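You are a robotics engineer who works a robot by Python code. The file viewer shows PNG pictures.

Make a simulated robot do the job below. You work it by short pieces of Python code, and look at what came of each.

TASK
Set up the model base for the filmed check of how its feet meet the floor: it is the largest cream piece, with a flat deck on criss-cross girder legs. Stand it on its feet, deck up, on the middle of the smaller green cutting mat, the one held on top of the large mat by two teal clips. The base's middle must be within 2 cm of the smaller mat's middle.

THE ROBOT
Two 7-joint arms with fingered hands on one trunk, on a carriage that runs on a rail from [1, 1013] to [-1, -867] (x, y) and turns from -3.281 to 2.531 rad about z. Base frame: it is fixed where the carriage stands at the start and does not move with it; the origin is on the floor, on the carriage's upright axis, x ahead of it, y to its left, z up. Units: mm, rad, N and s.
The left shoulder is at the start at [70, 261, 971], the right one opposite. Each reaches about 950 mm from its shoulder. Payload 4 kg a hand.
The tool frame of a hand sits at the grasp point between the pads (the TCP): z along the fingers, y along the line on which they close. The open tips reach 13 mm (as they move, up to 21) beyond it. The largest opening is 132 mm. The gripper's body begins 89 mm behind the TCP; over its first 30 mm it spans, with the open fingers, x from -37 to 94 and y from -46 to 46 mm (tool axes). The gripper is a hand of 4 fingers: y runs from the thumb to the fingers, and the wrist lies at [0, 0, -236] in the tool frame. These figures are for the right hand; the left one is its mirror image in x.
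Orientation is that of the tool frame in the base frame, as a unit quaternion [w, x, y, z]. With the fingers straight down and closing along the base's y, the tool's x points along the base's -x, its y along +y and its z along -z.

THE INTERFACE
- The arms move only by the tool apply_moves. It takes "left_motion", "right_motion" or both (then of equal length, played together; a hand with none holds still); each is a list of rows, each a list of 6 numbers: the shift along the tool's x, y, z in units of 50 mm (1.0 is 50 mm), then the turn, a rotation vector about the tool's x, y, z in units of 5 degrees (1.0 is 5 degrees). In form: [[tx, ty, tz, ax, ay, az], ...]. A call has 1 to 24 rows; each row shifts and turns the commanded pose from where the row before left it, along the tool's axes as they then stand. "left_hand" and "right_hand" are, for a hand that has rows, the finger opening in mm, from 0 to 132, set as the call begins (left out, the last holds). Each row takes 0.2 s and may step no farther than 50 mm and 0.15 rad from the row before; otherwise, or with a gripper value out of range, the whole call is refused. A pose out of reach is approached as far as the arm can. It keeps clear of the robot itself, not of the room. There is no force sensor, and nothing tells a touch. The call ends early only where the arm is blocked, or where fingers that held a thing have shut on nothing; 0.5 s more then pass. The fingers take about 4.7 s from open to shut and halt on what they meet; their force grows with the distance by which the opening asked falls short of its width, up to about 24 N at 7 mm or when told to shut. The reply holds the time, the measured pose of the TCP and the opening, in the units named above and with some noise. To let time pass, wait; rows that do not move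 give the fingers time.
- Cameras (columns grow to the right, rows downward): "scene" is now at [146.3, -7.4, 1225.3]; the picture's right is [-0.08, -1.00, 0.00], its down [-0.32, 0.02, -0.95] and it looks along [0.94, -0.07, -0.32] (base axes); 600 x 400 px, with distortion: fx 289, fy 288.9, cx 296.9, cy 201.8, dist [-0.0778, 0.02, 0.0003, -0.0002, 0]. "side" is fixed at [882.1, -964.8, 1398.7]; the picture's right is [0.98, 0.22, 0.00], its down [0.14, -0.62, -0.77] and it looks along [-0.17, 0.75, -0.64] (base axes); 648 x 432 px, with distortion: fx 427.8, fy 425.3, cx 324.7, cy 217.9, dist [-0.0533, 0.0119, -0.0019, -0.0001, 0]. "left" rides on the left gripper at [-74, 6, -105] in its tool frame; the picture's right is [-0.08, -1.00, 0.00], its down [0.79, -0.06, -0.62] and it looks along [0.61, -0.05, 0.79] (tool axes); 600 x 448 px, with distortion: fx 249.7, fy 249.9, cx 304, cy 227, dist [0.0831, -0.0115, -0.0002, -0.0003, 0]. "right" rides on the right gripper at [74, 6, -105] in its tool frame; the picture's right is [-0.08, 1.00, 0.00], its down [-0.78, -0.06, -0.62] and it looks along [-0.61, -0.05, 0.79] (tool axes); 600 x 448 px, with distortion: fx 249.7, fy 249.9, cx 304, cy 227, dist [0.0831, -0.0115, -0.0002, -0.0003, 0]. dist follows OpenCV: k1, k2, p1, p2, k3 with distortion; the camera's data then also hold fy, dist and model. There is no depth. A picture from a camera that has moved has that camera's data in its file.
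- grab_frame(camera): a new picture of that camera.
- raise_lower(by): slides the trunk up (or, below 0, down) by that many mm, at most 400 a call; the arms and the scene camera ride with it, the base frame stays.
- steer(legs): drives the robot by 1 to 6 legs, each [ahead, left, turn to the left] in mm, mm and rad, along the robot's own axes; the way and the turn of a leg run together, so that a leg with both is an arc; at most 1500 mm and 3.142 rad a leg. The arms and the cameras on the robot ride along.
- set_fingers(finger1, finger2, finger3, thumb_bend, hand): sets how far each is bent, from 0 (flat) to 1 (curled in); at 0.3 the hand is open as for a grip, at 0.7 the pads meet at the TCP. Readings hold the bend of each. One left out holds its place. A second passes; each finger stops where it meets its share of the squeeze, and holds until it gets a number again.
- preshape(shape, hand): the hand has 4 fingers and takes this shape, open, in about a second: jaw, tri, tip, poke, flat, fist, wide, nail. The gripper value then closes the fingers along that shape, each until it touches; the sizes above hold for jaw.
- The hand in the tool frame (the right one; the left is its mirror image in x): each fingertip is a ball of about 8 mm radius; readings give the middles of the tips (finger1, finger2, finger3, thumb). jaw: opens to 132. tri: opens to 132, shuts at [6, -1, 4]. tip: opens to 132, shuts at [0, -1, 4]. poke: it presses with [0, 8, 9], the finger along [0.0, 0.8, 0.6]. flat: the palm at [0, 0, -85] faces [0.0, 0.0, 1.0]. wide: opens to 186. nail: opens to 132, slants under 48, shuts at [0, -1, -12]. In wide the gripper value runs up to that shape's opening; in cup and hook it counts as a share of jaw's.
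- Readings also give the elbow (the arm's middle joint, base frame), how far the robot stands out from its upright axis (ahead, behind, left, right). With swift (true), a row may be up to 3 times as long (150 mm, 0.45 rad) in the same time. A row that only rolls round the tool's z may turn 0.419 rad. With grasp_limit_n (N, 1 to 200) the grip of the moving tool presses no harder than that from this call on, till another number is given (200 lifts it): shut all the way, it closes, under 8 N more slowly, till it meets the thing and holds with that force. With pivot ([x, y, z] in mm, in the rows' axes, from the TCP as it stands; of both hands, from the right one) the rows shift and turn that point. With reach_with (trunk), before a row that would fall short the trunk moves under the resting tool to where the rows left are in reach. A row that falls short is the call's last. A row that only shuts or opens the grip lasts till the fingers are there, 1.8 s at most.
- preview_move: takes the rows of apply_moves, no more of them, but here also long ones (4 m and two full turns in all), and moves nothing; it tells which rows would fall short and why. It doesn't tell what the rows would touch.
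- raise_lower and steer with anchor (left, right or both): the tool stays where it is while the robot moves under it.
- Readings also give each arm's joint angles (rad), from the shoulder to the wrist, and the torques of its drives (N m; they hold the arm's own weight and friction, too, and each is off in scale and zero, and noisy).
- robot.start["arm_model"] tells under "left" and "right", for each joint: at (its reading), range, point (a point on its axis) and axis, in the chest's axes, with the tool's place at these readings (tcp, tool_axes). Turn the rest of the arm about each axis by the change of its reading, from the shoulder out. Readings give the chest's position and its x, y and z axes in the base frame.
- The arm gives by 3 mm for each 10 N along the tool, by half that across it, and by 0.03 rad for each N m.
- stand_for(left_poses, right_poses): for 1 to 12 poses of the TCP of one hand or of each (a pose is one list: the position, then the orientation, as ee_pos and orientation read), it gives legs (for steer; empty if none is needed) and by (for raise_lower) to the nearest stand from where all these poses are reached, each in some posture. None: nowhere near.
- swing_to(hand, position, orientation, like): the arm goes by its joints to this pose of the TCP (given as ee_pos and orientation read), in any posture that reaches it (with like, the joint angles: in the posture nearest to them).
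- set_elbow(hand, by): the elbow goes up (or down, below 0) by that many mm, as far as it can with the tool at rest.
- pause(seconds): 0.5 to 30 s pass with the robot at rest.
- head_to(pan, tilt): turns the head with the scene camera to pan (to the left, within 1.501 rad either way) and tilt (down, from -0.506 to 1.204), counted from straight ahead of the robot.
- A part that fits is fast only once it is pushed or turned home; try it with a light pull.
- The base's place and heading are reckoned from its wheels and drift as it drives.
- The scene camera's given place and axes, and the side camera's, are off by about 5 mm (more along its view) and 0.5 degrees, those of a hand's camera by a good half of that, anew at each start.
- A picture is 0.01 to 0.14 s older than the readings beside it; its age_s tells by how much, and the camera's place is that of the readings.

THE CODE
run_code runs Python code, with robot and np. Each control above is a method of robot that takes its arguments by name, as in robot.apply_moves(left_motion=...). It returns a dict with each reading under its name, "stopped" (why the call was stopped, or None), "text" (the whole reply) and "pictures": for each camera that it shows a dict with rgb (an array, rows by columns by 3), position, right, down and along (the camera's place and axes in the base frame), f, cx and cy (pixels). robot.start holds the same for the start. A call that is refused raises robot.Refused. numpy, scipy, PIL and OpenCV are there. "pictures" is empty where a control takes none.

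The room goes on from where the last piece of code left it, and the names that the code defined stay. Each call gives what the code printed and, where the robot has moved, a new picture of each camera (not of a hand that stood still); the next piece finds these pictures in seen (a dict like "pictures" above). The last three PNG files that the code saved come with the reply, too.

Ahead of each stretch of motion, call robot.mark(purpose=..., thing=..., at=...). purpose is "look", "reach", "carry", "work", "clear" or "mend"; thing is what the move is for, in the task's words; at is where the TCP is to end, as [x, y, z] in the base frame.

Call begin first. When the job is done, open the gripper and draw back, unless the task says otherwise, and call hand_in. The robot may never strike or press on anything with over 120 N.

Request:
begin()

```text
The code runs in /workdir/runs/start0.
time: 0.0
left_ee_pos: [604.8, 99.8, 1012.2]
left_orientation: [0.0, -0.001, 1.0, 0.0]
left_opening: 131.9
left_shape: jaw
left_bend: [0.3, 0.3, 0.3, 0.3]
left_fingertips: [[-23.2, 73.9, 4.7], [-0.4, 74.0, 5.3], [23.2, 74.2, 5.0], [0.8, -76.7, 3.4]]
left_joint angles: [1.963, 0.276, -1.449, 0.97, -1.372, 1.967, -0.81]
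left_joint torques: [34.68, -0.03, 8.05, -2.5, 0.84, -0.05, 0.01]
left_elbow: [410.5, 330.9, 1112.8]
right_ee_pos: [519.3, -395.6, 1043.6]
right_orientation: [0.0, 0.0, 1.0, 0.0]
right_opening: 131.9
right_shape: jaw
right_bend: [0.3, 0.3, 0.3, 0.3]
right_fingertips: [[22.6, 74.5, 5.2], [-0.4, 74.6, 5.7], [-22.2, 74.6, 4.7], [-0.4, -74.4, 3.5]]
right_joint angles: [-0.297, 2.56, 0.199, 1.381, -0.609, 1.543, 1.63]
right_joint torques: [14.96, 9.8, 5.33, -6.2, 0.89, -0.03, 0.02]
right_elbow: [193.0, -462.2, 1262.6]
trunk travel left (down, up): [-448.0, 492.0]
robot x, y, heading: [-1.0, 1.1, -0.001]
stands out: [704.0, 218.0, 1223.0, 1077.0]
chest position: [-0.3, 0.3, 971.4]
chest axes: [[1.0, 0.0, 0.0], [0.0, 1.0, 0.0], [0.0, 0.0, 1.0]]
head pan, tilt: [-0.077, 0.33]
at 0 s; pictures: scene, right, left, side
```

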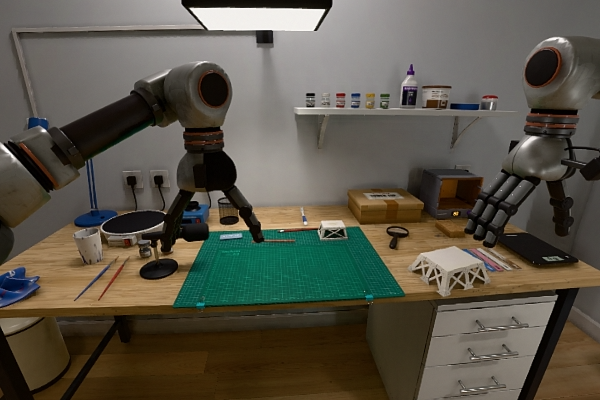

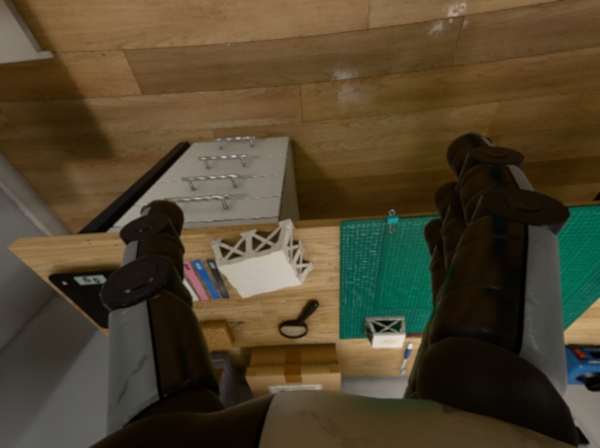

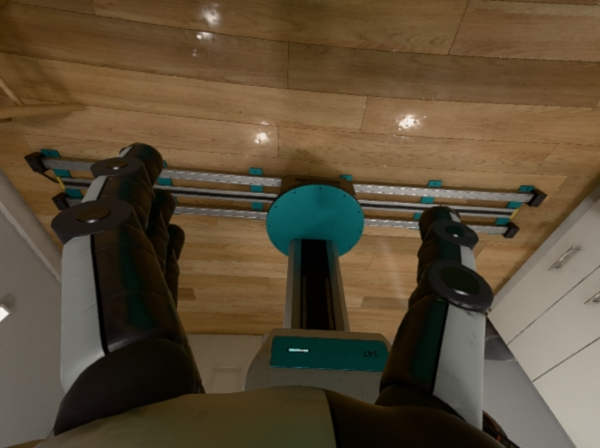

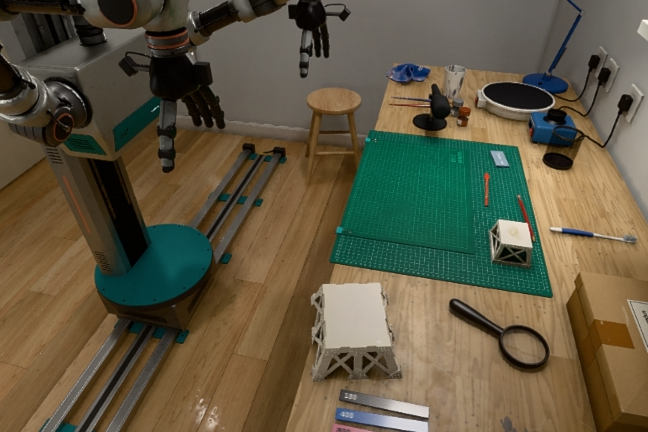

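```python
from PIL import Image
import cv2
print(robot.start.keys())
P=robot.start['pictures']
for k,v in P.items():
    print(k,{a:(b if a!='rgb' else b.shape) for a,b in v.items()})
def crop(p,box,s,name):
    im=Image.fromarray(p['rgb']).crop(box)
    im=im.resize((im.width*s,im.height*s),Image.LANCZOS); im.save(name)
crop(P['side'],(290,260,430,400),7,'a.png')
crop(P['scene'],(390,220,520,310),8,'b.png')
crop(P['side'],(320,110,570,310),4,'c.png')
print(robot.start['arm_model'])
```

```text
dict_keys(['stopped', 'text', 'time', 'left_ee_pos', 'left_orientation', 'left_opening', 'left_shape', 'left_bend', 'left_fingertips', 'left_joint angles', 'left_joint torques', 'left_elbow', 'right_ee_pos', 'right_orientation', 'right_opening', 'right_shape', 'right_bend', 'right_fingertips', 'right_joint angles', 'right_joint torques', 'right_elbow', 'trunk travel left (down, up)', 'robot x, y, heading', 'stands out', 'chest position', 'chest axes', 'head pan, tilt', 'pictures', 'arm_model'])
scene {'position': array([ 146.3,   -7.4, 1225.3]), 'right': array([-0.077, -0.997,  0.   ]), 'down': array([-0.3222,  0.0249, -0.9464]), 'along': array([ 0.9436, -0.0728, -0.3231]), 'f': 289.0, 'cx': 296.9, 'cy': 201.8, 'fy': 288.9, 'dist': array([-0.0778,  0.02  ,  0.0003, -0.0002,  0.    ]), 'model': 'radial', 'age_s': 0.029, 'rgb': (400, 600, 3)}
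right {'position': array([ 444.5, -388.5, 1147.6]), 'right': array([7.870e-02, 9.969e-01, 2.000e-04]), 'down': array([ 0.784 , -0.062 ,  0.6177]), 'along': array([ 0.6157, -0.0485, -0.7864]), 'f': 249.7, 'cx': 304.0, 'cy': 227.0, 'fy': 249.9, 'dist': array([ 0.0831, -0.0115, -0.0002, -0.0003,  0.    ]), 'model': 'radial', 'age_s': 0.052, 'rgb': (448, 600, 3)}
left {'position': array([ 677.1,  103.4, 1116.7]), 'right': array([ 7.920e-02, -9.969e-01, -8.000e-04]), 'down': array([-0.7846, -0.0628,  0.6168]), 'along': array([-0.6149, -0.0482, -0.7871]), 'f': 249.7, 'cx': 304.0, 'cy': 227.0, 'fy': 249.9, 'dist': array([ 0.0831, -0.0115, -0.0002, -0.0003,  0.    ]), 'model': 'radial', 'age_s': 0.019, 'rgb': (448, 600, 3)}
side {'position': array([ 882.1, -964.8, 1398.7]), 'right': array([0.9753, 0.2209, 0.    ]), 'down': array([ 0.1409, -0.6222, -0.7701]), 'along': array([-0.1701,  0.7511, -0.6379]), 'f': 427.8, 'cx': 324.7, 'cy': 217.9, 'fy': 425.3, 'dist': array([-0.0533,  0.0119, -0.0019, -0.0001,  0.    ]), 'model': 'radial', 'age_s': 0.097, 'rgb': (432, 648, 3)}
{'left': {'at': [1.96402, 0.27506, -1.44793, 0.9711, -1.37218, 1.96768, -0.80983], 'range': [[-1.15192, 2.96706], [-0.40143, 2.56563], [-2.56563, 2.56563], [0.03491, 2.51327], [-2.86234, 2.86234], [-2.00713, 2.00713], [-3.00197, 3.00197]], 'point': [[70.0, 187.9, 0.0], [70.0, 261.0, 0.0], [169.4, 291.4, 41.2], [407.6, 332.3, 144.2], [497.7, 289.0, 190.8], [603.3, 99.4, 277.6], [603.3, 99.4, 222.6]], 'axis': [[0.0, -1.0, 0.0], [-0.3831, 0.0, 0.9237], [-0.889, -0.2716, -0.3687], [0.411, -0.1179, -0.904], [-0.6686, 0.6352, -0.3867], [0.6887, 0.725, 0.0003], [-0.0003, -0.0001, 1.0]], 'slides': [False, False, False, False, False, False, False], 'tcp': [603.4, 99.4, 41.3], 'tool_axes': [[-1.0, -0.0013, -0.0003], [-0.0013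, 1.0, 0.0001], [0.0003, 0.0001, -1.0]]}, 'right': {'at': [-0.29706, 2.56005, 0.19914, 1.38003, -0.60999, 1.54235, 1.62944], 'range': [[-1.15192, 2.96706], [-0.40143, 2.56563], [-2.56563, 2.56563], [0.03491, 2.51327], [-2.86234, 2.86234], [-2.00713, 2.00713], [-3.00197, 3.00197]], 'point': [[70.0, -187.9, 0.0], [70.0, -261.0, 0.0], [97.3, -322.5, 89.3], [191.5, -460.6, 292.0], [298.8, -472.3, 314.6], [519.2, -394.6, 308.3], [519.2, -394.6, 253.3]], 'axis': [[0.0, -1.0, 0.0], [-0.9562, 0.0, 0.2927], [0.2446, -0.5494, 0.799], [-0.0315, 0.8191, 0.5728], [0.9979, 0.0581, -0.0283], [-0.0581, 0.9983, 0.0003], [0.0002, 0.0003, -1.0]], 'slides': [False, False, False, False, False, False, False], 'tcp': [519.3, -394.5, 72.0], 'tool_axes': [[-1.0, 0.0005, -0.0002], [0.0005, 1.0, 0.0003], [0.0002, 0.0003, -1.0]]}}
at 0 s; pictures: a.png, b.png, c.png
```

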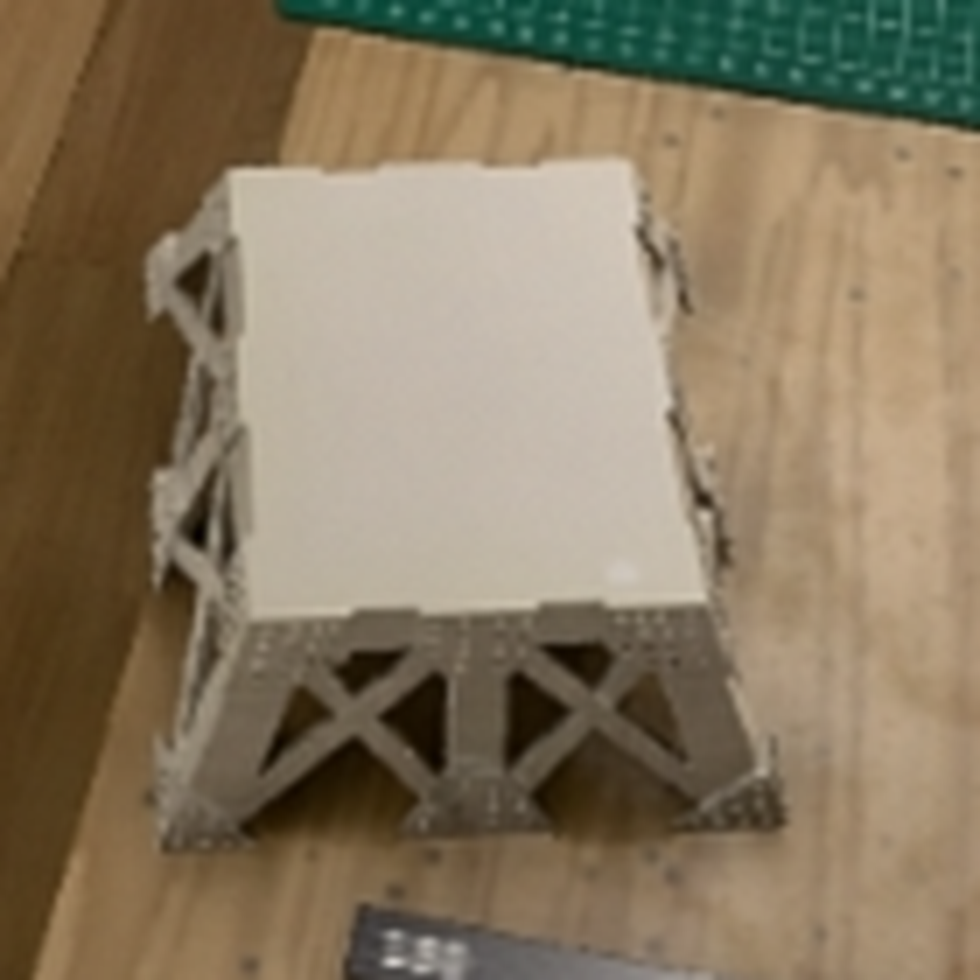

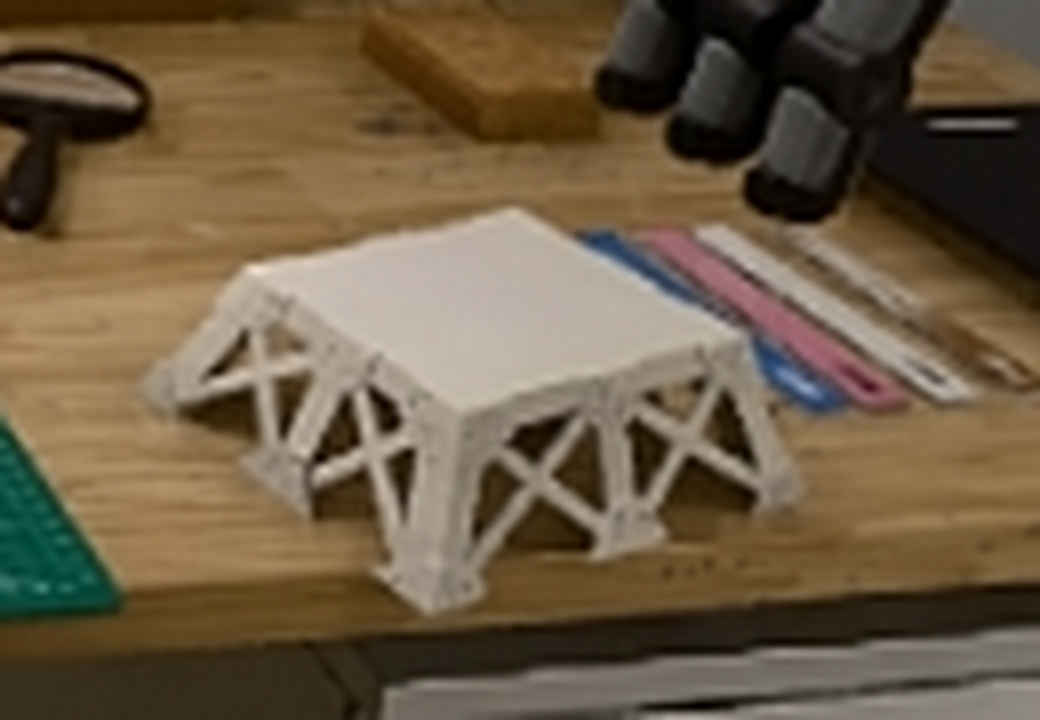

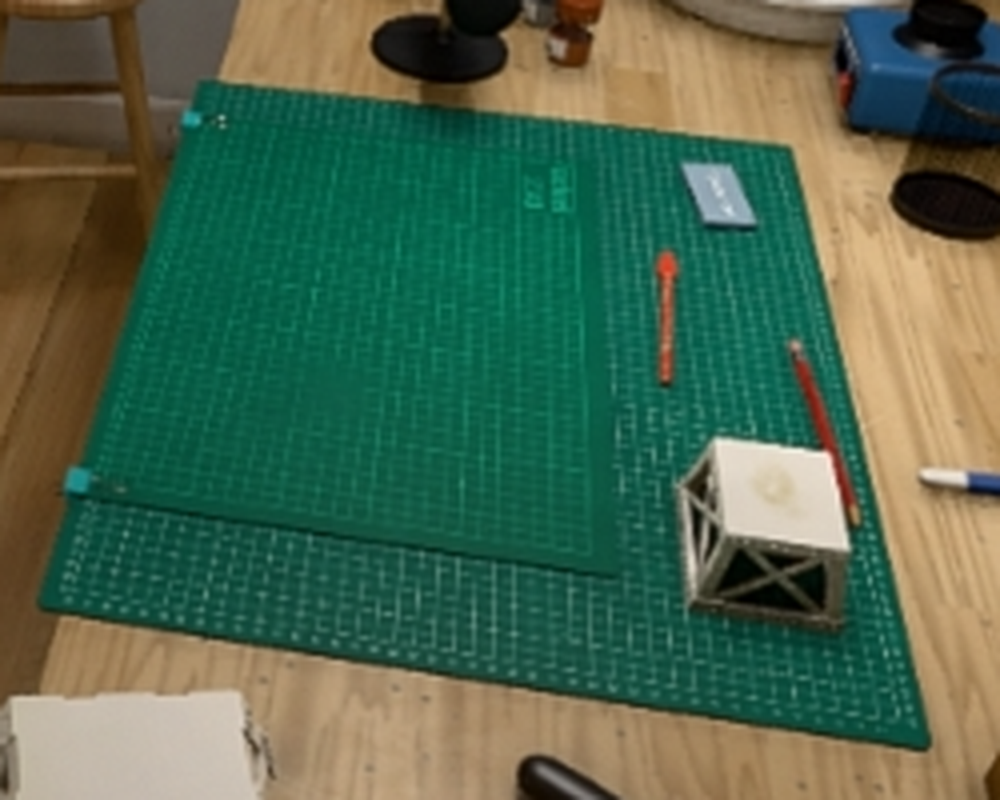

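```python
def avg(cam,n=6):
    fs=[robot.grab_frame(camera=cam) for _ in range(n)]
    ps=[f['pictures'][cam] for f in fs]
    p=dict(ps[-1]); p['rgb']=np.mean([q['rgb'].astype(float) for q in ps],0).round().astype(np.uint8)
    for k in ('position','right','down','along'): p[k]=np.mean([q[k] for q in ps],0)
    return p
def Kd(p): return np.array([[p['f'],0,p['cx']],[0,p['fy'],p['cy']],[0,0,1.]]),np.array(p['dist'],float)
def Rm(p):
    R=np.array([p['right'],p['down'],p['along']],float)
    U,_,V=np.linalg.svd(R); return U@V
def ray(p,uv):
    K,d=Kd(p); x=cv2.undistortPoints(np.array([[uv]],float),K,d)[0,0]
    v=Rm(p).T@np.array([x[0],x[1],1]); return np.array(p['position'],float),v/np.linalg.norm(v)
def onz(p,uv,z):
    o,v=ray(p,uv); return o+v*(z-o[2])/v[2]
def proj(p,X):
    K,d=Kd(p); X=np.atleast_2d(X).astype(float); c=(X-p['position'])@Rm(p).T
    return cv2.projectPoints(c,np.zeros(3),np.zeros(3),K,d)[0][:,0]
def tri(obs):
    A=np.zeros((3,3));b=np.zeros(3);rs=[ray(p,uv) for p,uv in obs]
    for o,v in rs:
        M=np.eye(3)-np.outer(v,v);A+=M;b+=M@o
    X=np.linalg.solve(A,b); return X,[round(float(np.linalg.norm(np.cross(X-o,v))),1) for o,v in rs]
A0={c:avg(c) for c in ('scene','side','right')}
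print(robot.grab_frame(camera='side')['time'])
crop(A0['right'],(195,205,335,315),7,'a.png')
crop(A0['scene'],(160,215,420,320),5,'b.png')
crop(A0['right'],(320,190,600,360),4,'c.png')
def c2(box,s,x,y): return (box[0]+(x+.5)/s-.5,box[1]+(y+.5)/s-.5)
bs=(290,260);bc=(390,220)
pairs={'deck near-left(+y,-x)':((230,172),(462,412)),'deck far-left':((630,159),(247,268)),'deck far-right':((708,600),(516,207)),'deck near-right':((250,618),(745,335)),
'foot near right':((163,850),(803,500))}
for k,(s,c) in pairs.items():
    print(k,tri([(A0['side'],c2(bs,7,*s)),(A0['scene'],c2(bc,8,*c))]))
```

```text
Traceback (most recent call last):
  File "code2", line 26, in <module>
    print(robot.grab_frame(camera='side')['time'])
          ~~~~~~~~~~~~~~~~~~~~~~~~~~~~~~~^^^^^^^^
KeyError: 'time'
at 0 s; pictures: none, as the robot has not moved
```

```python
crop(A0['right'],(195,205,335,315),7,'a.png')
crop(A0['scene'],(160,215,420,320),5,'b.png')
crop(A0['right'],(320,190,600,360),4,'c.png')
def c2(box,s,x,y): return (box[0]+(x+.5)/s-.5,box[1]+(y+.5)/s-.5)
bs=(290,260);bc=(390,220)
pairs={'deck near-left(+y,-x)':((230,172),(462,412)),'deck far-left':((630,159),(247,268)),'deck far-right':((708,600),(516,207)),'deck near-right':((250,618),(745,335)),
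'foot near right':((163,850),(803,500))}
for k,(s,c) in pairs.items():
    print(k,tri([(A0['side'],c2(bs,7,*s)),(A0['scene'],c2(bc,8,*c))]))
```

```text
deck near-left(+y,-x) (array([ 763.06735293, -456.40393774,  808.7220683 ]), [0.4, 0.4])
deck far-left (array([ 863.9571232 , -429.9825319 ,  809.36447473]), [0.0, 0.0])
deck far-right (array([ 898.65671871, -560.11900895,  809.81961689]), [0.4, 0.4])
deck near-right (array([ 798.14512196, -586.73389958,  809.10860456]), [0.8, 0.8])
foot near right (array([ 783.45333767, -614.11674926,  748.1991803 ]), [0.8, 0.8])
at 0 s; pictures: a.png, b.png, c.png
```

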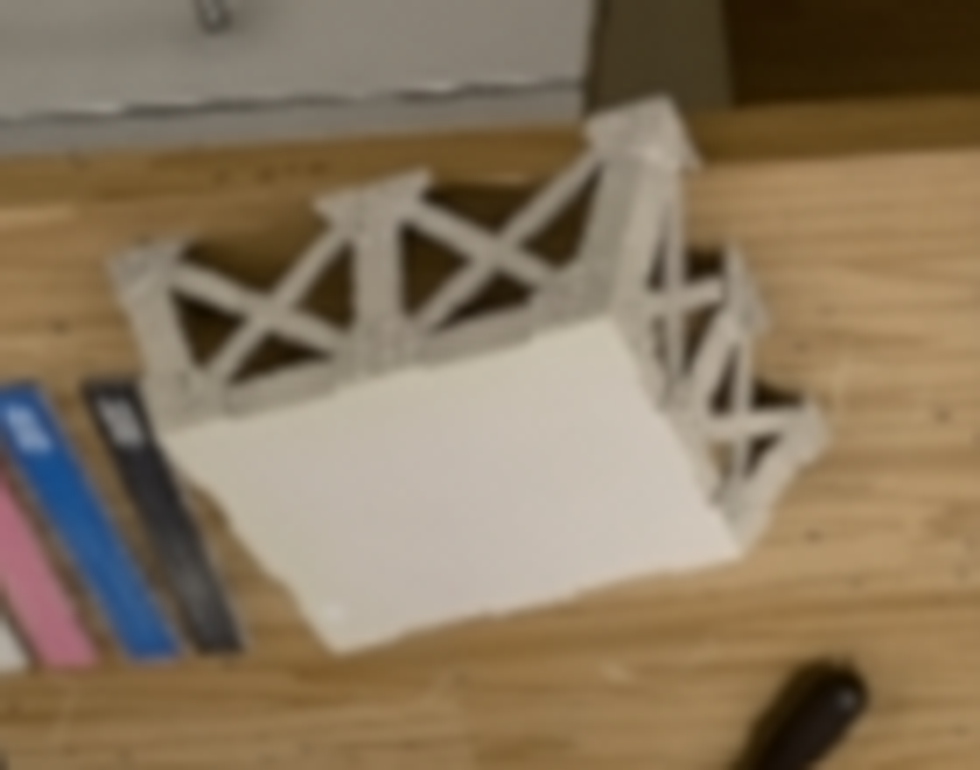

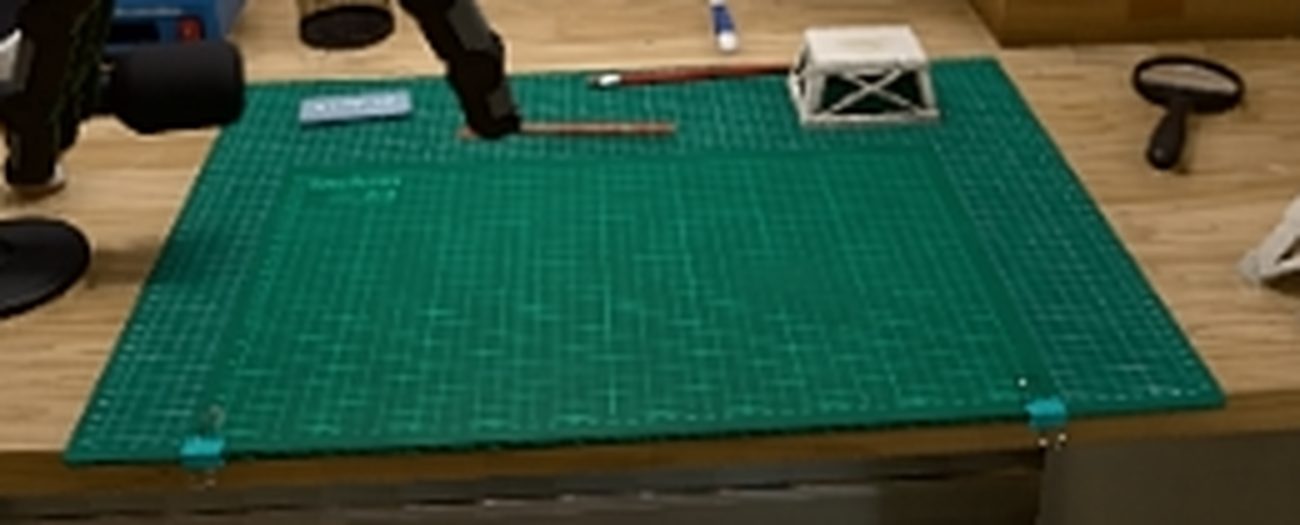

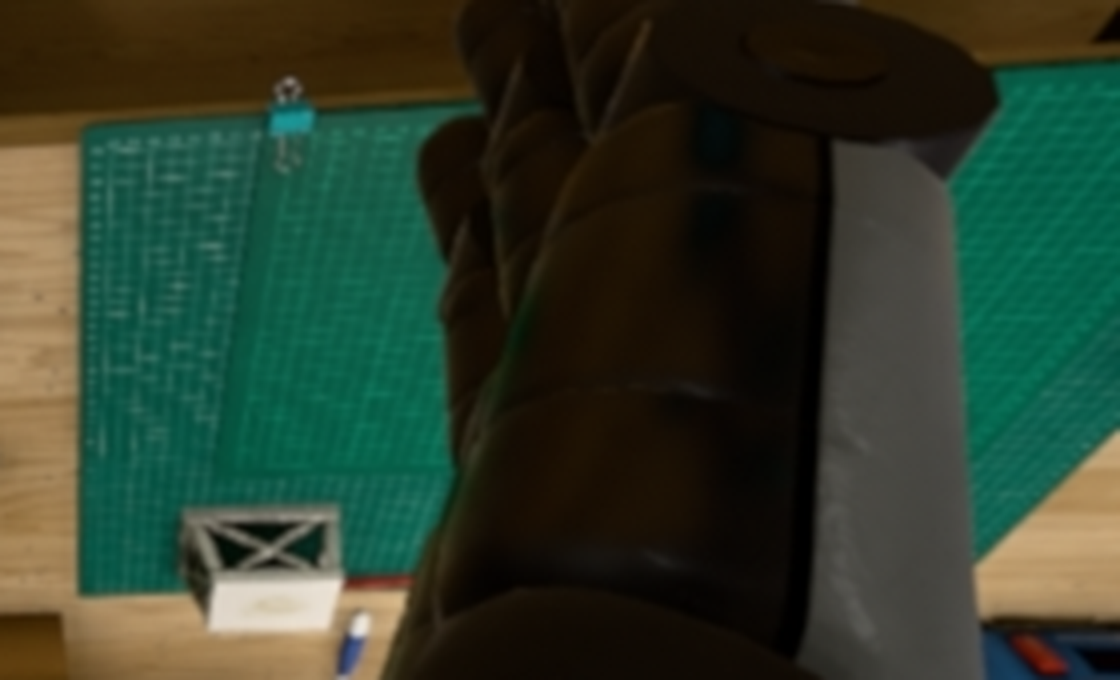

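```python
br=(195,205)
pairs={'deck NL':((230,172),(462,412),(612,316)),'deck FL':((630,159),(247,268),(742,553)),'deck FR':((708,600),(516,207),(335,655)),'deck NR':((250,618),(745,335),(160,438)),
'foot NR':((163,850),(803,500),(106,260)),'foot NL':((146,262),(428,614),(668,95)),'foot FL':(None,(140,392),(832,432)),'foot FR':((788,825),None,None)}
for k,(s,c,r) in pairs.items():
    obs=[]
    if s: obs.append((A0['side'],c2(bs,7,*s)))
    if c: obs.append((A0['scene'],c2(bc,8,*c)))
    if r: obs.append((A0['right'],c2(br,7,*r)))
    print(k, tri(obs) if len(obs)>1 else '', [onz(p,uv,809 if 'deck' in k else 749).round(1) for p,uv in obs])
# large mat corners
for k,s,c,r in [('NR',(39,606),(1226,403),(82,128)),('FR',(930,746),(995,58),(80,594)),('NL',(200,81),(65,462),None)]:
    obs=[(A0['side'],c2((320,110),4,*s)),(A0['scene'],c2((160,215),5,*c))]
    print(k,tri(obs))
    if r: obs.append((A0['right'],c2((320,190),4,*r))); print(k,tri(obs))
def ortho(p,z,xr,yr,s=2):
    xs=np.arange(xr[1],xr[0],-1/s); ys=np.arange(yr[1],yr[0],-1/s)
    X,Y=np.meshgrid(xs,ys,indexing='ij'); pts=np.stack([X.ravel(),Y.ravel(),np.full(X.size,z)],1)
    c=(pts-p['position'])@Rm(p).T; x=c[:,0]/c[:,2]; y=c[:,1]/c[:,2]; r2=x*x+y*y; k1,k2,p1,p2,k3=p['dist']
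    f=1+k1*r2+k2*r2*r2
    u=p['f']*(x*f+2*p1*x*y+p2*(r2+2*x*x))+p['cx']; v=p['fy']*(y*f+p1*(r2+2*y*y)+2*p2*x*y)+p['cy']
    bad=(c[:,2]<=0)|(r2>3.5); u[bad]=-10
    return cv2.remap(p['rgb'],u.reshape(X.shape).astype(np.float32),v.reshape(X.shape).astype(np.float32),cv2.INTER_CUBIC)
for c,n in (('side','a'),('scene','b'),('right','c')):
    o=ortho(A0[c],754,(700,1250),(-400,300),1.6)
    Image.fromarray(np.clip(o*1.5,0,255).astype(np.uint8)).save(n+'.png')
```

```text
deck NL (array([ 762.34275692, -455.41048751,  807.93362884]), [0.6, 1.4, 1.4]) [array([ 762.9, -457. ,  809. ]), array([ 763.2, -456. ,  809. ]), array([ 759.7, -454.2,  809. ])]
deck FL (array([ 863.09555319, -429.09680027,  808.04855917]), [0.8, 1.8, 2.2]) [array([ 863.9, -429.7,  809. ]), array([ 864.6, -430.4,  809. ]), array([ 858.6, -428.3,  809. ])]
deck FR (array([ 898.26200434, -559.8223753 ,  809.00934823]), [0.2, 1.2, 1.2]) [array([ 898.4, -559.9,  809. ]), array([ 900.8, -561.2,  809. ]), array([ 896.2, -559.3,  809. ])]
deck NR (array([ 797.63540849, -586.29137792,  808.34102737]), [0.5, 1.5, 1.1]) [array([ 797.6, -587.3,  809. ]), array([ 799.3, -586.7,  809. ]), array([ 795.3, -585.2,  809. ])]
foot NR (array([ 782.85958289, -614.26301424,  747.71417633]), [0.1, 1.5, 1.4]) [array([ 783. , -615.1,  749. ]), array([ 783.2, -612.8,  749. ]), array([ 780.2, -613.7,  749. ])]
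foot NL (array([ 735.2388251 , -440.15161818,  747.50496566]), [1.4, 2.3, 1.8]) [array([ 735.4, -443.1,  749. ]), array([ 737.1, -440.3,  749. ]), array([ 732.3, -438.9,  749. ])]
foot FL (array([ 871.04063686, -399.89364641,  752.6291866 ]), [1.2, 1.2]) [array([ 878.7, -403.1,  749. ]), array([ 873.3, -400.4,  749. ])]
foot FR  [array([ 925.3, -576.8,  749. ])]
NR (array([ 750.88436195, -339.70802982,  750.24338034]), [0.2, 0.2])
NR (array([ 750.1993829 , -339.72491277,  749.59411398]), [0.5, 1.1, 1.6])
FR (array([1199.92029421, -341.06755082,  752.17992007]), [0.8, 0.8])
FR (array([1199.57584385, -339.70911687,  749.71120701]), [0.8, 3.3, 3.8])
NL (array([750.70717924, 257.59186906, 750.22110776]), [1.2, 1.2])
at 0 s; pictures: a.png, b.png, c.png
```

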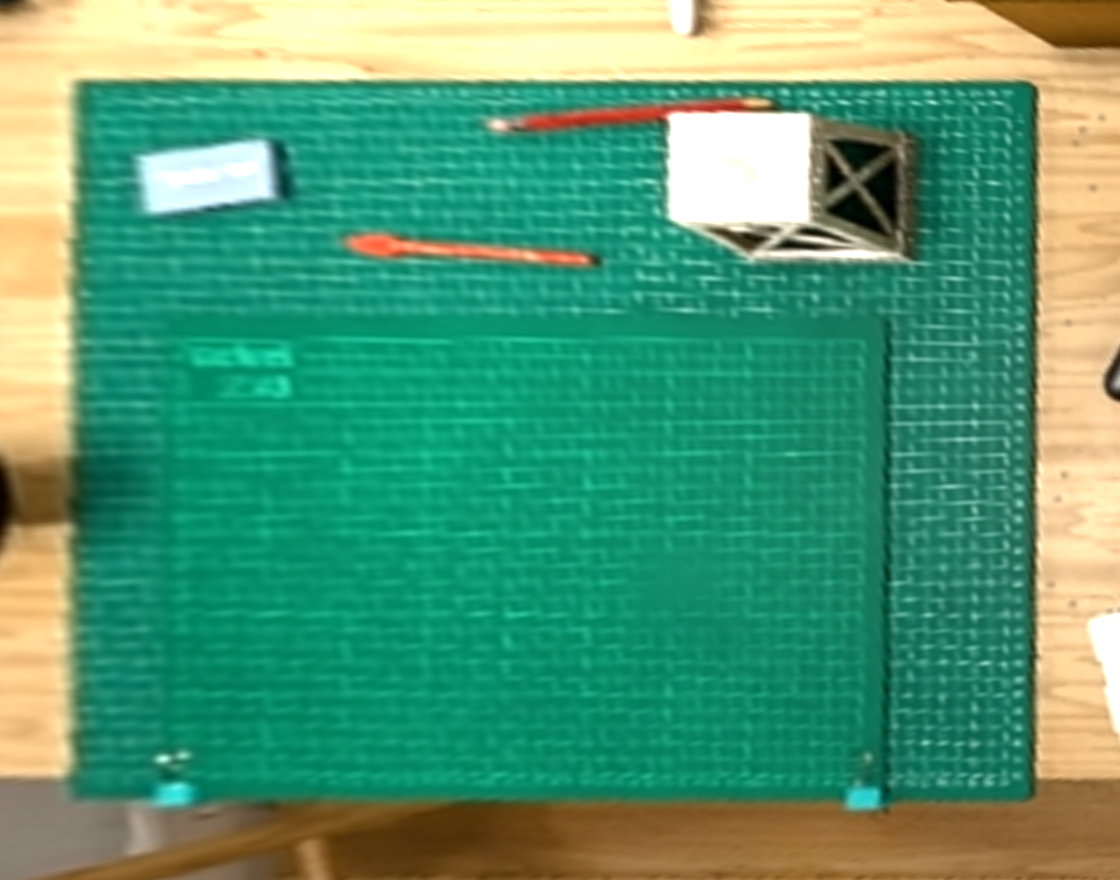

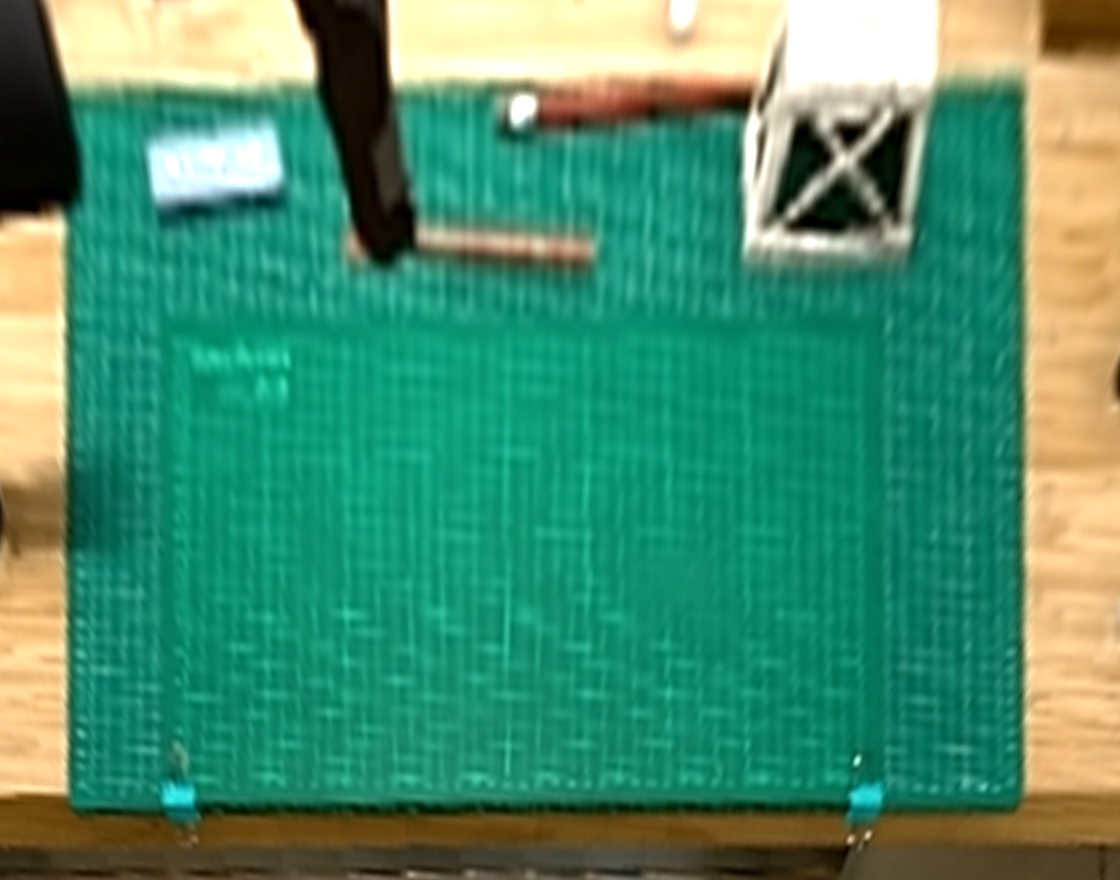

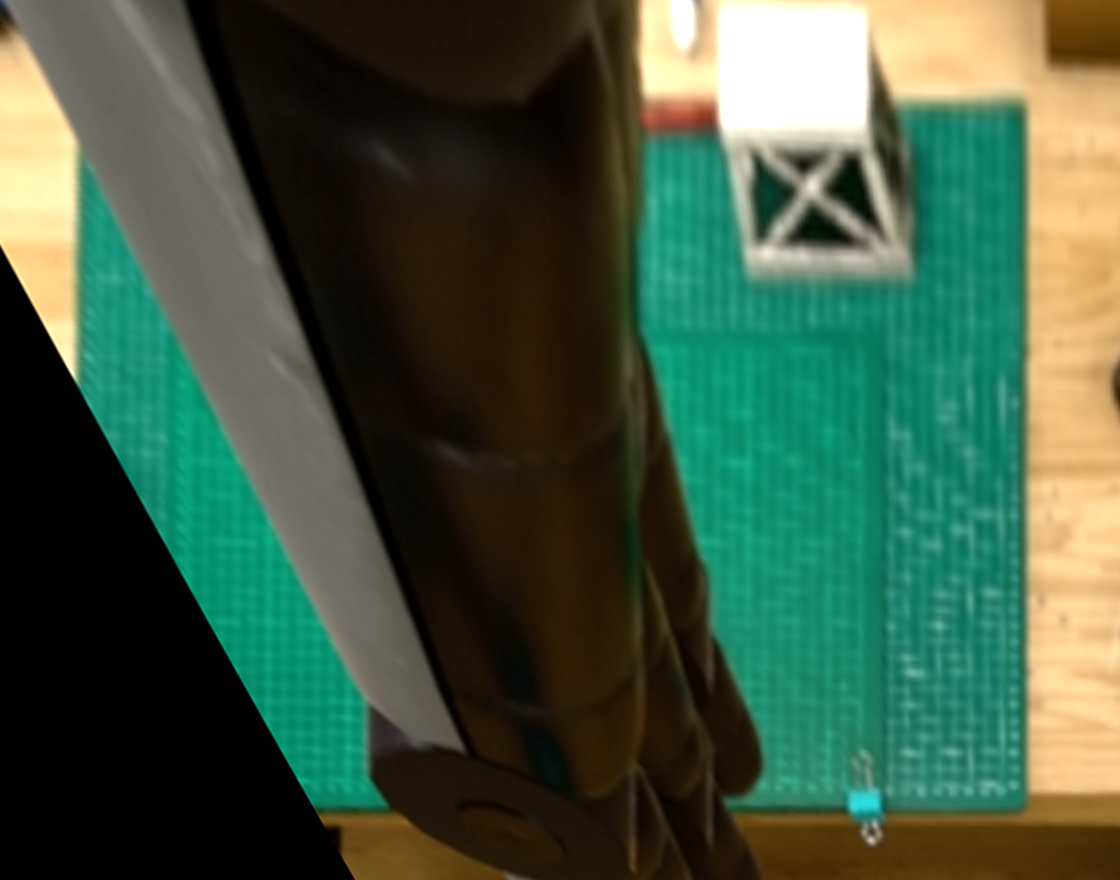

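```python
from scipy.spatial.transform import Rotation as Rot, Slerp
def q2R(q): return Rot.from_quat([q[1],q[2],q[3],q[0]]).as_matrix()
def R2q(R):
    q=Rot.from_matrix(R).as_quat(); return [float(q[3]),float(q[0]),float(q[1]),float(q[2])]
def down(yaw):
    a=np.radians(yaw); y=np.array([np.cos(a),np.sin(a),0]); z=np.array([0,0,-1.]); return np.stack([np.cross(y,z),y,z],1)
for y0,y1 in ((194.7,180),(194.7,194.7),(14.7,0),(14.7,14.7)):
    ps=[[830,-508,880]+R2q(down(y0)),[830,-508,798]+R2q(down(y0)),[900,-27,850]+R2q(down(y1)),[900,-27,800]+R2q(down(y1))]
    for nm,pp in (('both',ps),('pick',ps[:2]),('place',ps[2:])):
        r=robot.stand_for(right_poses=pp); print(y0,y1,nm,r['text'] if r else r)
```

```text
194.7 180 both legs: [[-0.1, -150.9, 0.0], [0.0, 0.0, 1.047]]
by: 100.0
194.7 180 pick legs: [[-0.4, -375.9, 0.0], [0.0, 0.0, 1.047]]
by: 100.0
194.7 180 place legs: [[0.0, 0.0, 1.047]]
by: 100.0
194.7 194.7 both legs: [[-0.1, -150.9, 0.0], [0.0, 0.0, 1.047]]
by: 100.0
194.7 194.7 pick legs: [[-0.4, -375.9, 0.0], [0.0, 0.0, 1.047]]
by: 100.0
194.7 194.7 place legs: [[0.0, 0.0, 1.047]]
by: 100.0
14.7 0 both legs: [[-0.1, -150.9, 0.0], [0.0, 0.0, 1.047]]
by: 100.0
14.7 0 pick legs: [[-0.4, -375.9, 0.0], [0.0, 0.0, 1.047]]
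by: 100.0
14.7 0 place legs: [[0.0, 0.0, 1.047]]
by: 100.0
14.7 14.7 both legs: [[-0.1, -150.9, 0.0], [0.0, 0.0, 1.047]]
by: 100.0
14.7 14.7 pick legs: [[-0.4, -375.9, 0.0], [0.0, 0.0, 1.047]]
by: 100.0
14.7 14.7 place legs: [[0.0, 0.0, 1.047]]
by: 100.0
at 0 s; pictures: scene, side
```

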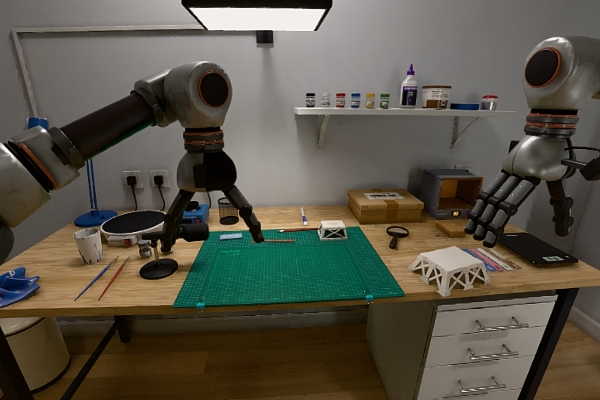

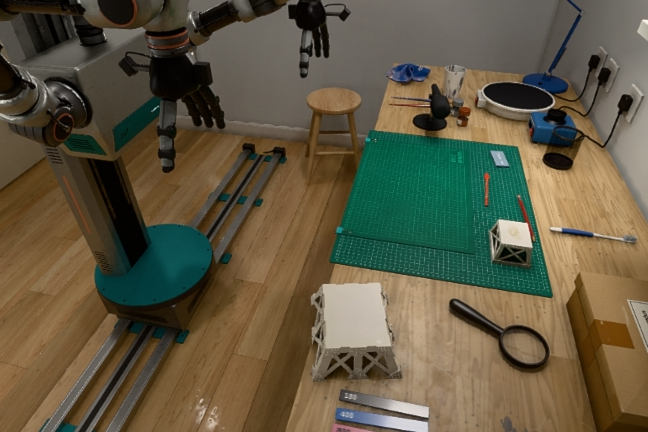

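```python
from scipy.optimize import least_squares
M=robot.start['arm_model']['right']
def fk(q,cp,cR,M=M):
    R=np.eye(3);t=np.zeros(3);pts=[]
    for i in range(7):
        p=np.array(M['point'][i]);a=np.array(M['axis'][i]);a=a/np.linalg.norm(a)
        pts.append(cp+cR@(R@p+t))
        Ri=Rot.from_rotvec(a*(q[i]-M['at'][i])).as_matrix()
        t=t+R@(p-Ri@p);R=R@Ri
    return cp+cR@(R@np.array(M['tcp'])+t), cR@R@np.array(M['tool_axes']).T, np.array(pts)
lo,hi=np.array(M['range']).T
def ik(p,R,q0,cp,cR):
    def f(q):
        pp,RR,_=fk(q,cp,cR); return np.r_[pp-p,300*Rot.from_matrix(RR@R.T).as_rotvec(),2*(q-q0)]
    s=least_squares(f,np.clip(q0,lo+1e-3,hi-1e-3),bounds=(lo,hi)); return s.x,np.linalg.norm(s.fun[:6])
Rz=lambda a:Rot.from_rotvec([0,0,a]).as_matrix()
q00=np.array(robot.start['right_joint angles'])
for (cy,th,cz) in ((-150,1.047,971),(-150,1.047,1071),(-150,1.15,971)):
    cp=np.array([0,cy,cz]);cR=Rz(th);q=q00.copy()
    p,R,_=fk(q,cp,cR); yaw=90+np.degrees(th)
    print('stand',cy,th,cz,p.round())
    for tp,ty in (([830,-508,900],194.7),([830,-508,798],194.7),([830,-508,860],194.7),([865,-270,860],187),([900,-27,860],180),([900,-27,802],180),([890,-35,930],180)):
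        tp=np.array(tp,float);em=0
        for s in np.linspace(0,1,11)[1:]:
            q,e=ik(p+(tp-p)*s,down(yaw+(ty-yaw)*s),q,cp,cR);em=max(e,em)
        p,yaw=tp,ty
        print(tp,q.round(2),round(em,2),fk(q,cp,cR)[2][3].round())
```

```text
stand -150 1.047 971 [ 601.  102. 1043.]
[ 830. -508.  900.] [ 0.86  2.07 -1.07  0.73 -1.25  1.71 -0.44] 0.02 [ 503. -483. 1081.]
[ 830. -508.  798.] [ 1.1   2.05 -1.4   0.86 -1.25  1.52 -0.38] 0.0 [ 498. -501. 1041.]
[ 830. -508.  860.] [ 0.97  2.06 -1.2   0.8  -1.25  1.64 -0.41] 0.0 [ 500. -492. 1065.]
[ 865. -270.  860.] [ 0.57  1.8  -0.53  0.99 -1.43  1.72  0.23] 0.01 [ 571. -416. 1044.]
[900. -27. 860.] [-0.9   2.19  0.3   0.59 -0.8   1.54  0.43] 0.04 [ 616. -203. 1086.]
[900. -27. 802.] [-0.96  2.14  0.31  0.67 -0.8   1.42  0.45] 0.0 [ 622. -210. 1067.]
[890. -35. 930.] [-0.79  2.23  0.28  0.54 -0.83  1.67  0.41] 0.0 [ 606. -203. 1114.]
stand -150 1.047 1071 [ 601.  102. 1143.]
[ 830. -508.  900.] [ 0.99  2.06 -1.41  0.87 -1.14  1.47 -0.4 ] 0.02 [ 498. -497. 1155.]
[ 830. -508.  798.] [ 1.17  2.   -1.73  0.89 -1.09  1.28 -0.4 ] 0.0 [ 507. -498. 1115.]
[ 830. -508.  860.] [ 1.06  2.04 -1.53  0.89 -1.13  1.4  -0.4 ] 0.0 [ 500. -499. 1140.]
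[ 865. -270.  860.] [ 0.89  1.76 -1.03  1.06 -1.41  1.51  0.26] 0.0 [ 571. -425. 1110.]
[900. -27. 860.] [ 1.32  1.11 -0.87  0.66 -2.02  1.77  0.52] 0.01 [ 634. -220. 1045.]
[900. -27. 802.] [ 1.2   1.11 -0.86  0.66 -1.97  1.66  0.52] 0.0 [ 632. -223. 1021.]
[890. -35. 930.] [ 1.46  1.13 -0.87  0.72 -2.07  1.91  0.53] 0.0 [ 635. -226. 1071.]
stand -150 1.15 971 [ 572.  163. 1043.]
[ 830. -508.  900.] [ 1.01  2.15 -1.21  0.67 -1.29  1.73 -0.51] 0.02 [ 507. -460. 1076.]
[ 830. -508.  798.] [ 1.25  2.15 -1.48  0.8  -1.32  1.56 -0.44] 0.0 [ 499. -480. 1029.]
[ 830. -508.  860.] [ 1.11  2.15 -1.32  0.74 -1.3   1.66 -0.48] 0.0 [ 502. -470. 1058.]
[ 865. -270.  860.] [ 0.86  1.94 -0.93  1.01 -1.35  1.67  0.19] 0.0 [ 563. -404. 1057.]
[900. -27. 860.] [ 1.44  1.22 -0.68  0.7  -2.23  2.    0.46] 0.05 [ 641. -199.  977.]
[900. -27. 802.] [ 1.24  1.26 -0.66  0.75 -2.09  1.88  0.51] 0.0 [ 640. -215.  952.]
[890. -35. 930.] [ 1.98  1.23 -1.39  0.63 -1.98  2.01  0.47] 0.02 [ 635. -205. 1038.]
at 0 s; pictures: none, as the robot has not moved
```

```python
q=q00.copy(); p=np.array(robot.start['right_ee_pos']); R=down(90)
for cy,th in [(-50*i,0) for i in range(1,4)]+[(-150,1.047*i/10) for i in range(1,11)]:
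    cp=np.array([0,cy,971.]);cR=Rz(th)
    q,e=ik(p,R,q,cp,cR); print(cy,round(th,2),q.round(2),round(e,2),fk(q,cp,cR)[2][3].round())
yaw=90
for tp,ty in (([830,-508,900],194.7),([830,-508,798],194.7),([830,-508,860],194.7),([865,-270,860],187),([900,-27,860],180),([900,-27,802],180),([890,-35,930],180)):
    tp=np.array(tp,float);em=0
    for s in np.linspace(0,1,11)[1:]:
        q,e=ik(p+(tp-p)*s,down(yaw+(ty-yaw)*s),q,cp,cR);em=max(e,em)
    p,yaw=tp,ty
    print(tp,q.round(2),round(em,2),fk(q,cp,cR)[2][3].round())
```

```text
-50 0 [-0.34  2.57  0.34  1.42 -0.64  1.55  1.77] 0.01 [ 204. -505. 1261.]
-100 0 [-0.42  2.57  0.52  1.43 -0.69  1.58  1.92] 0.01 [ 224. -551. 1254.]
-150 0 [-0.54  2.57  0.76  1.43 -0.77  1.63  2.09] 0.02 [ 255. -596. 1238.]
-150 0.1 [-0.45  2.44  0.71  1.52 -0.81  1.66  2.15] 0.0 [ 269. -611. 1229.]
-150 0.21 [-0.34  2.31  0.65  1.59 -0.87  1.71  2.22] 0.0 [ 286. -624. 1213.]
-150 0.31 [-0.21  2.18  0.59  1.66 -0.93  1.8   2.29] 0.0 [ 307. -636. 1188.]
-150 0.42 [-0.05  2.04  0.53  1.71 -1.    1.92  2.38] 0.01 [ 335. -642. 1152.]
-150 0.52 [ 0.25  1.97  0.3   1.76 -1.04  2.01  2.42] 0.02 [ 354. -640. 1126.]
-150 0.63 [ 0.64  2.05 -0.1   1.8  -1.01  2.01  2.38] 0.02 [ 344. -633. 1125.]
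-150 0.73 [ 0.88  2.19 -0.36  1.83 -1.    2.01  2.31] 0.01 [ 330. -622. 1125.]
-150 0.84 [ 1.02  2.35 -0.54  1.84 -0.99  2.01  2.23] 0.01 [ 313. -606. 1125.]
-150 0.94 [ 1.1   2.52 -0.67  1.84 -0.99  2.01  2.14] 0.0 [ 294. -585. 1125.]
-150 1.05 [ 1.18  2.57 -0.74  1.83 -1.05  2.01  2.15] 37.22 [ 317. -564. 1106.]
[ 830. -508.  900.] [ 1.05  2.01 -0.95  0.72 -1.53  1.82 -0.43] 17.28 [ 509. -487. 1054.]
[ 830. -508.  798.] [ 1.32  2.02 -1.36  0.85 -1.49  1.64 -0.36] 0.0 [ 499. -506. 1010.]
[ 830. -508.  860.] [ 1.17  2.01 -1.12  0.79 -1.51  1.75 -0.39] 0.0 [ 504. -497. 1035.]
[ 865. -270.  860.] [ 1.08  1.68 -0.75  0.99 -1.71  1.88  0.23] 0.01 [ 580. -412. 1001.]
[900. -27. 860.] [ 1.55  1.05 -0.77  0.58 -2.27  1.96  0.44] 0.01 [ 634. -197.  989.]
[900. -27. 802.] [ 1.38  1.08 -0.74  0.65 -2.17  1.87  0.48] 0.0 [ 635. -211.  956.]
[890. -35. 930.] [ 1.84  1.04 -1.13  0.51 -2.12  2.01  0.43] 0.01 [ 628. -198. 1041.]
at 0 s; pictures: none, as the robot has not moved
```

```python
robot.mark(purpose="reach",thing="the model base (largest cream piece)",at=[830,-508,798])
r=robot.steer(legs=[[0,-150,0],[0,0,1.047]])
print(r['text'])
```

```text
time: 4.2
left_ee_pos: [235.5, 413.5, 1011.4]
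left_orientation: [0.0, -0.485, 0.874, 0.0]
left_opening: 131.9
left_shape: jaw
left_bend: [0.3, 0.3, 0.3, 0.3]
left_fingertips: [[-23.2, 73.9, 4.7], [-0.4, 74.0, 5.3], [23.2, 74.2, 5.0], [0.8, -76.7, 3.4]]
left_joint angles: [1.963, 0.276, -1.449, 0.97, -1.372, 1.967, -0.81]
left_joint torques: [35.11, -0.04, 8.5, -1.96, 0.84, -0.03, 0.09]
left_elbow: [-70.0, 369.8, 1115.5]
right_ee_pos: [609.4, 80.4, 1042.9]
right_orientation: [0.0, -0.485, 0.874, 0.0]
right_opening: 131.9
right_shape: jaw
right_bend: [0.3, 0.3, 0.3, 0.3]
right_fingertips: [[22.6, 74.5, 5.2], [-0.4, 74.6, 5.7], [-22.2, 74.6, 4.7], [-0.4, -74.4, 3.5]]
right_joint angles: [-0.297, 2.56, 0.199, 1.381, -0.609, 1.543, 1.63]
right_joint torques: [15.18, 9.6, 5.89, -6.07, 0.95, -0.03, -0.03]
right_elbow: [492.7, -233.5, 1264.2]
trunk travel left (down, up): [-448.0, 492.0]
robot x, y, heading: [-2.8, -149.6, 1.011]
stands out: [1231.0, 850.0, 829.0, 593.0]
chest position: [0.7, -151.6, 970.6]
chest axes: [[0.5292, 0.8485, -0.0001], [-0.8485, 0.5292, 0.0005], [0.0005, -0.0001, 1.0]]
head pan, tilt: [-0.077, 0.33]
at 4 s; pictures: scene, right, left, side
```

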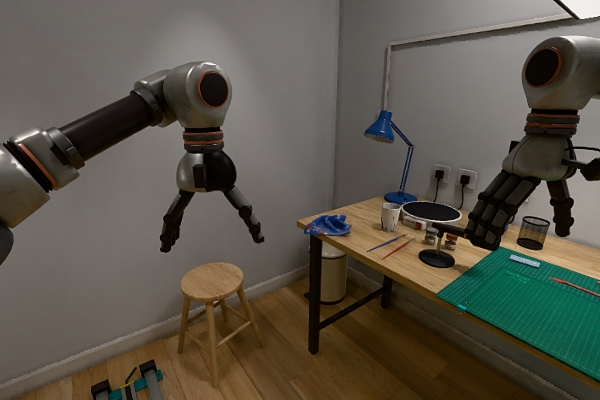

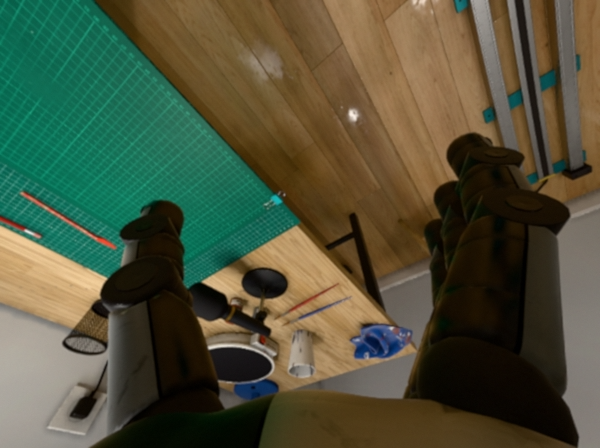

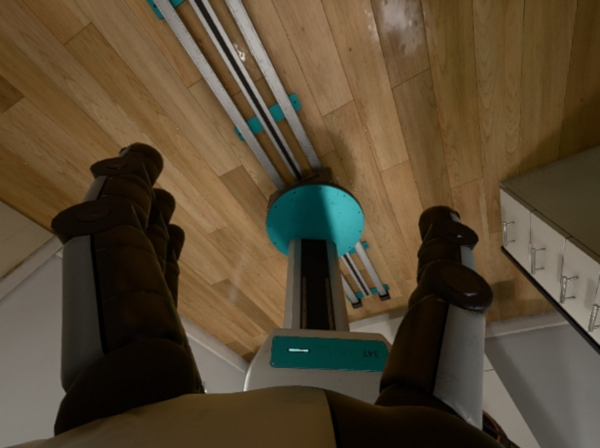

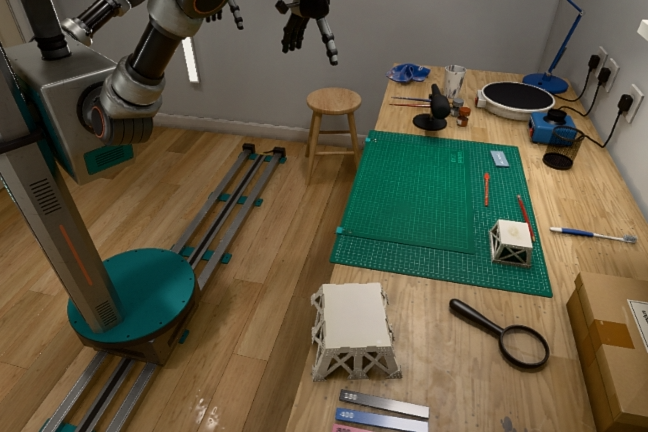

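```python
S=r
A1={c:avg(c,4) for c in ('scene','right')}
for c,n in (('scene','a'),('right','b')):
    o=ortho(A1[c],752,(700,1250),(-400,300),1.6)
    o=np.clip(o*1.5,0,255).astype(np.uint8).copy()
    px=lambda x,y:(int(round((300-y)*1.6)),int(round((1250-x)*1.6)))
    cv2.rectangle(o,px(750,259),px(1200,-340),(255,0,0),1); cv2.rectangle(o,px(750,198),px(1051,-252),(255,255,0),1)
    Image.fromarray(o).save(n+'.png')
def rows_from(p0,R0,poses):
    rows=[];p,R=np.array(p0,float),R0
    for pn,Rn in poses:
        rows.append([float(v) for v in np.r_[R.T@(np.array(pn)-p)/50,np.degrees(Rot.from_matrix(R.T@Rn).as_rotvec())/5]]); p,R=np.array(pn,float),Rn
    return rows
p0=np.array(S['right_ee_pos']);R0=q2R(S['right_orientation'])
wp=[([830,-508,880],down(194.7)),([830,-508,798],down(194.7)),([830,-508,850],down(194.7)),([900,-27,850],down(180)),([900,-27,802],down(180)),([890,-35,920],down(180))]
print(robot.preview_move(right_motion=rows_from(p0,R0,wp))['text'])
```

```text
every row is in reach
right fingertips at the last pose, as now bent (base frame): [[816.0, -58.0, 915.0], [816.0, -35.0, 915.0], [816.0, -12.0, 915.0], [965.0, -35.0, 916.0]]
at 4 s; pictures: scene, side, a.png, b.png
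```

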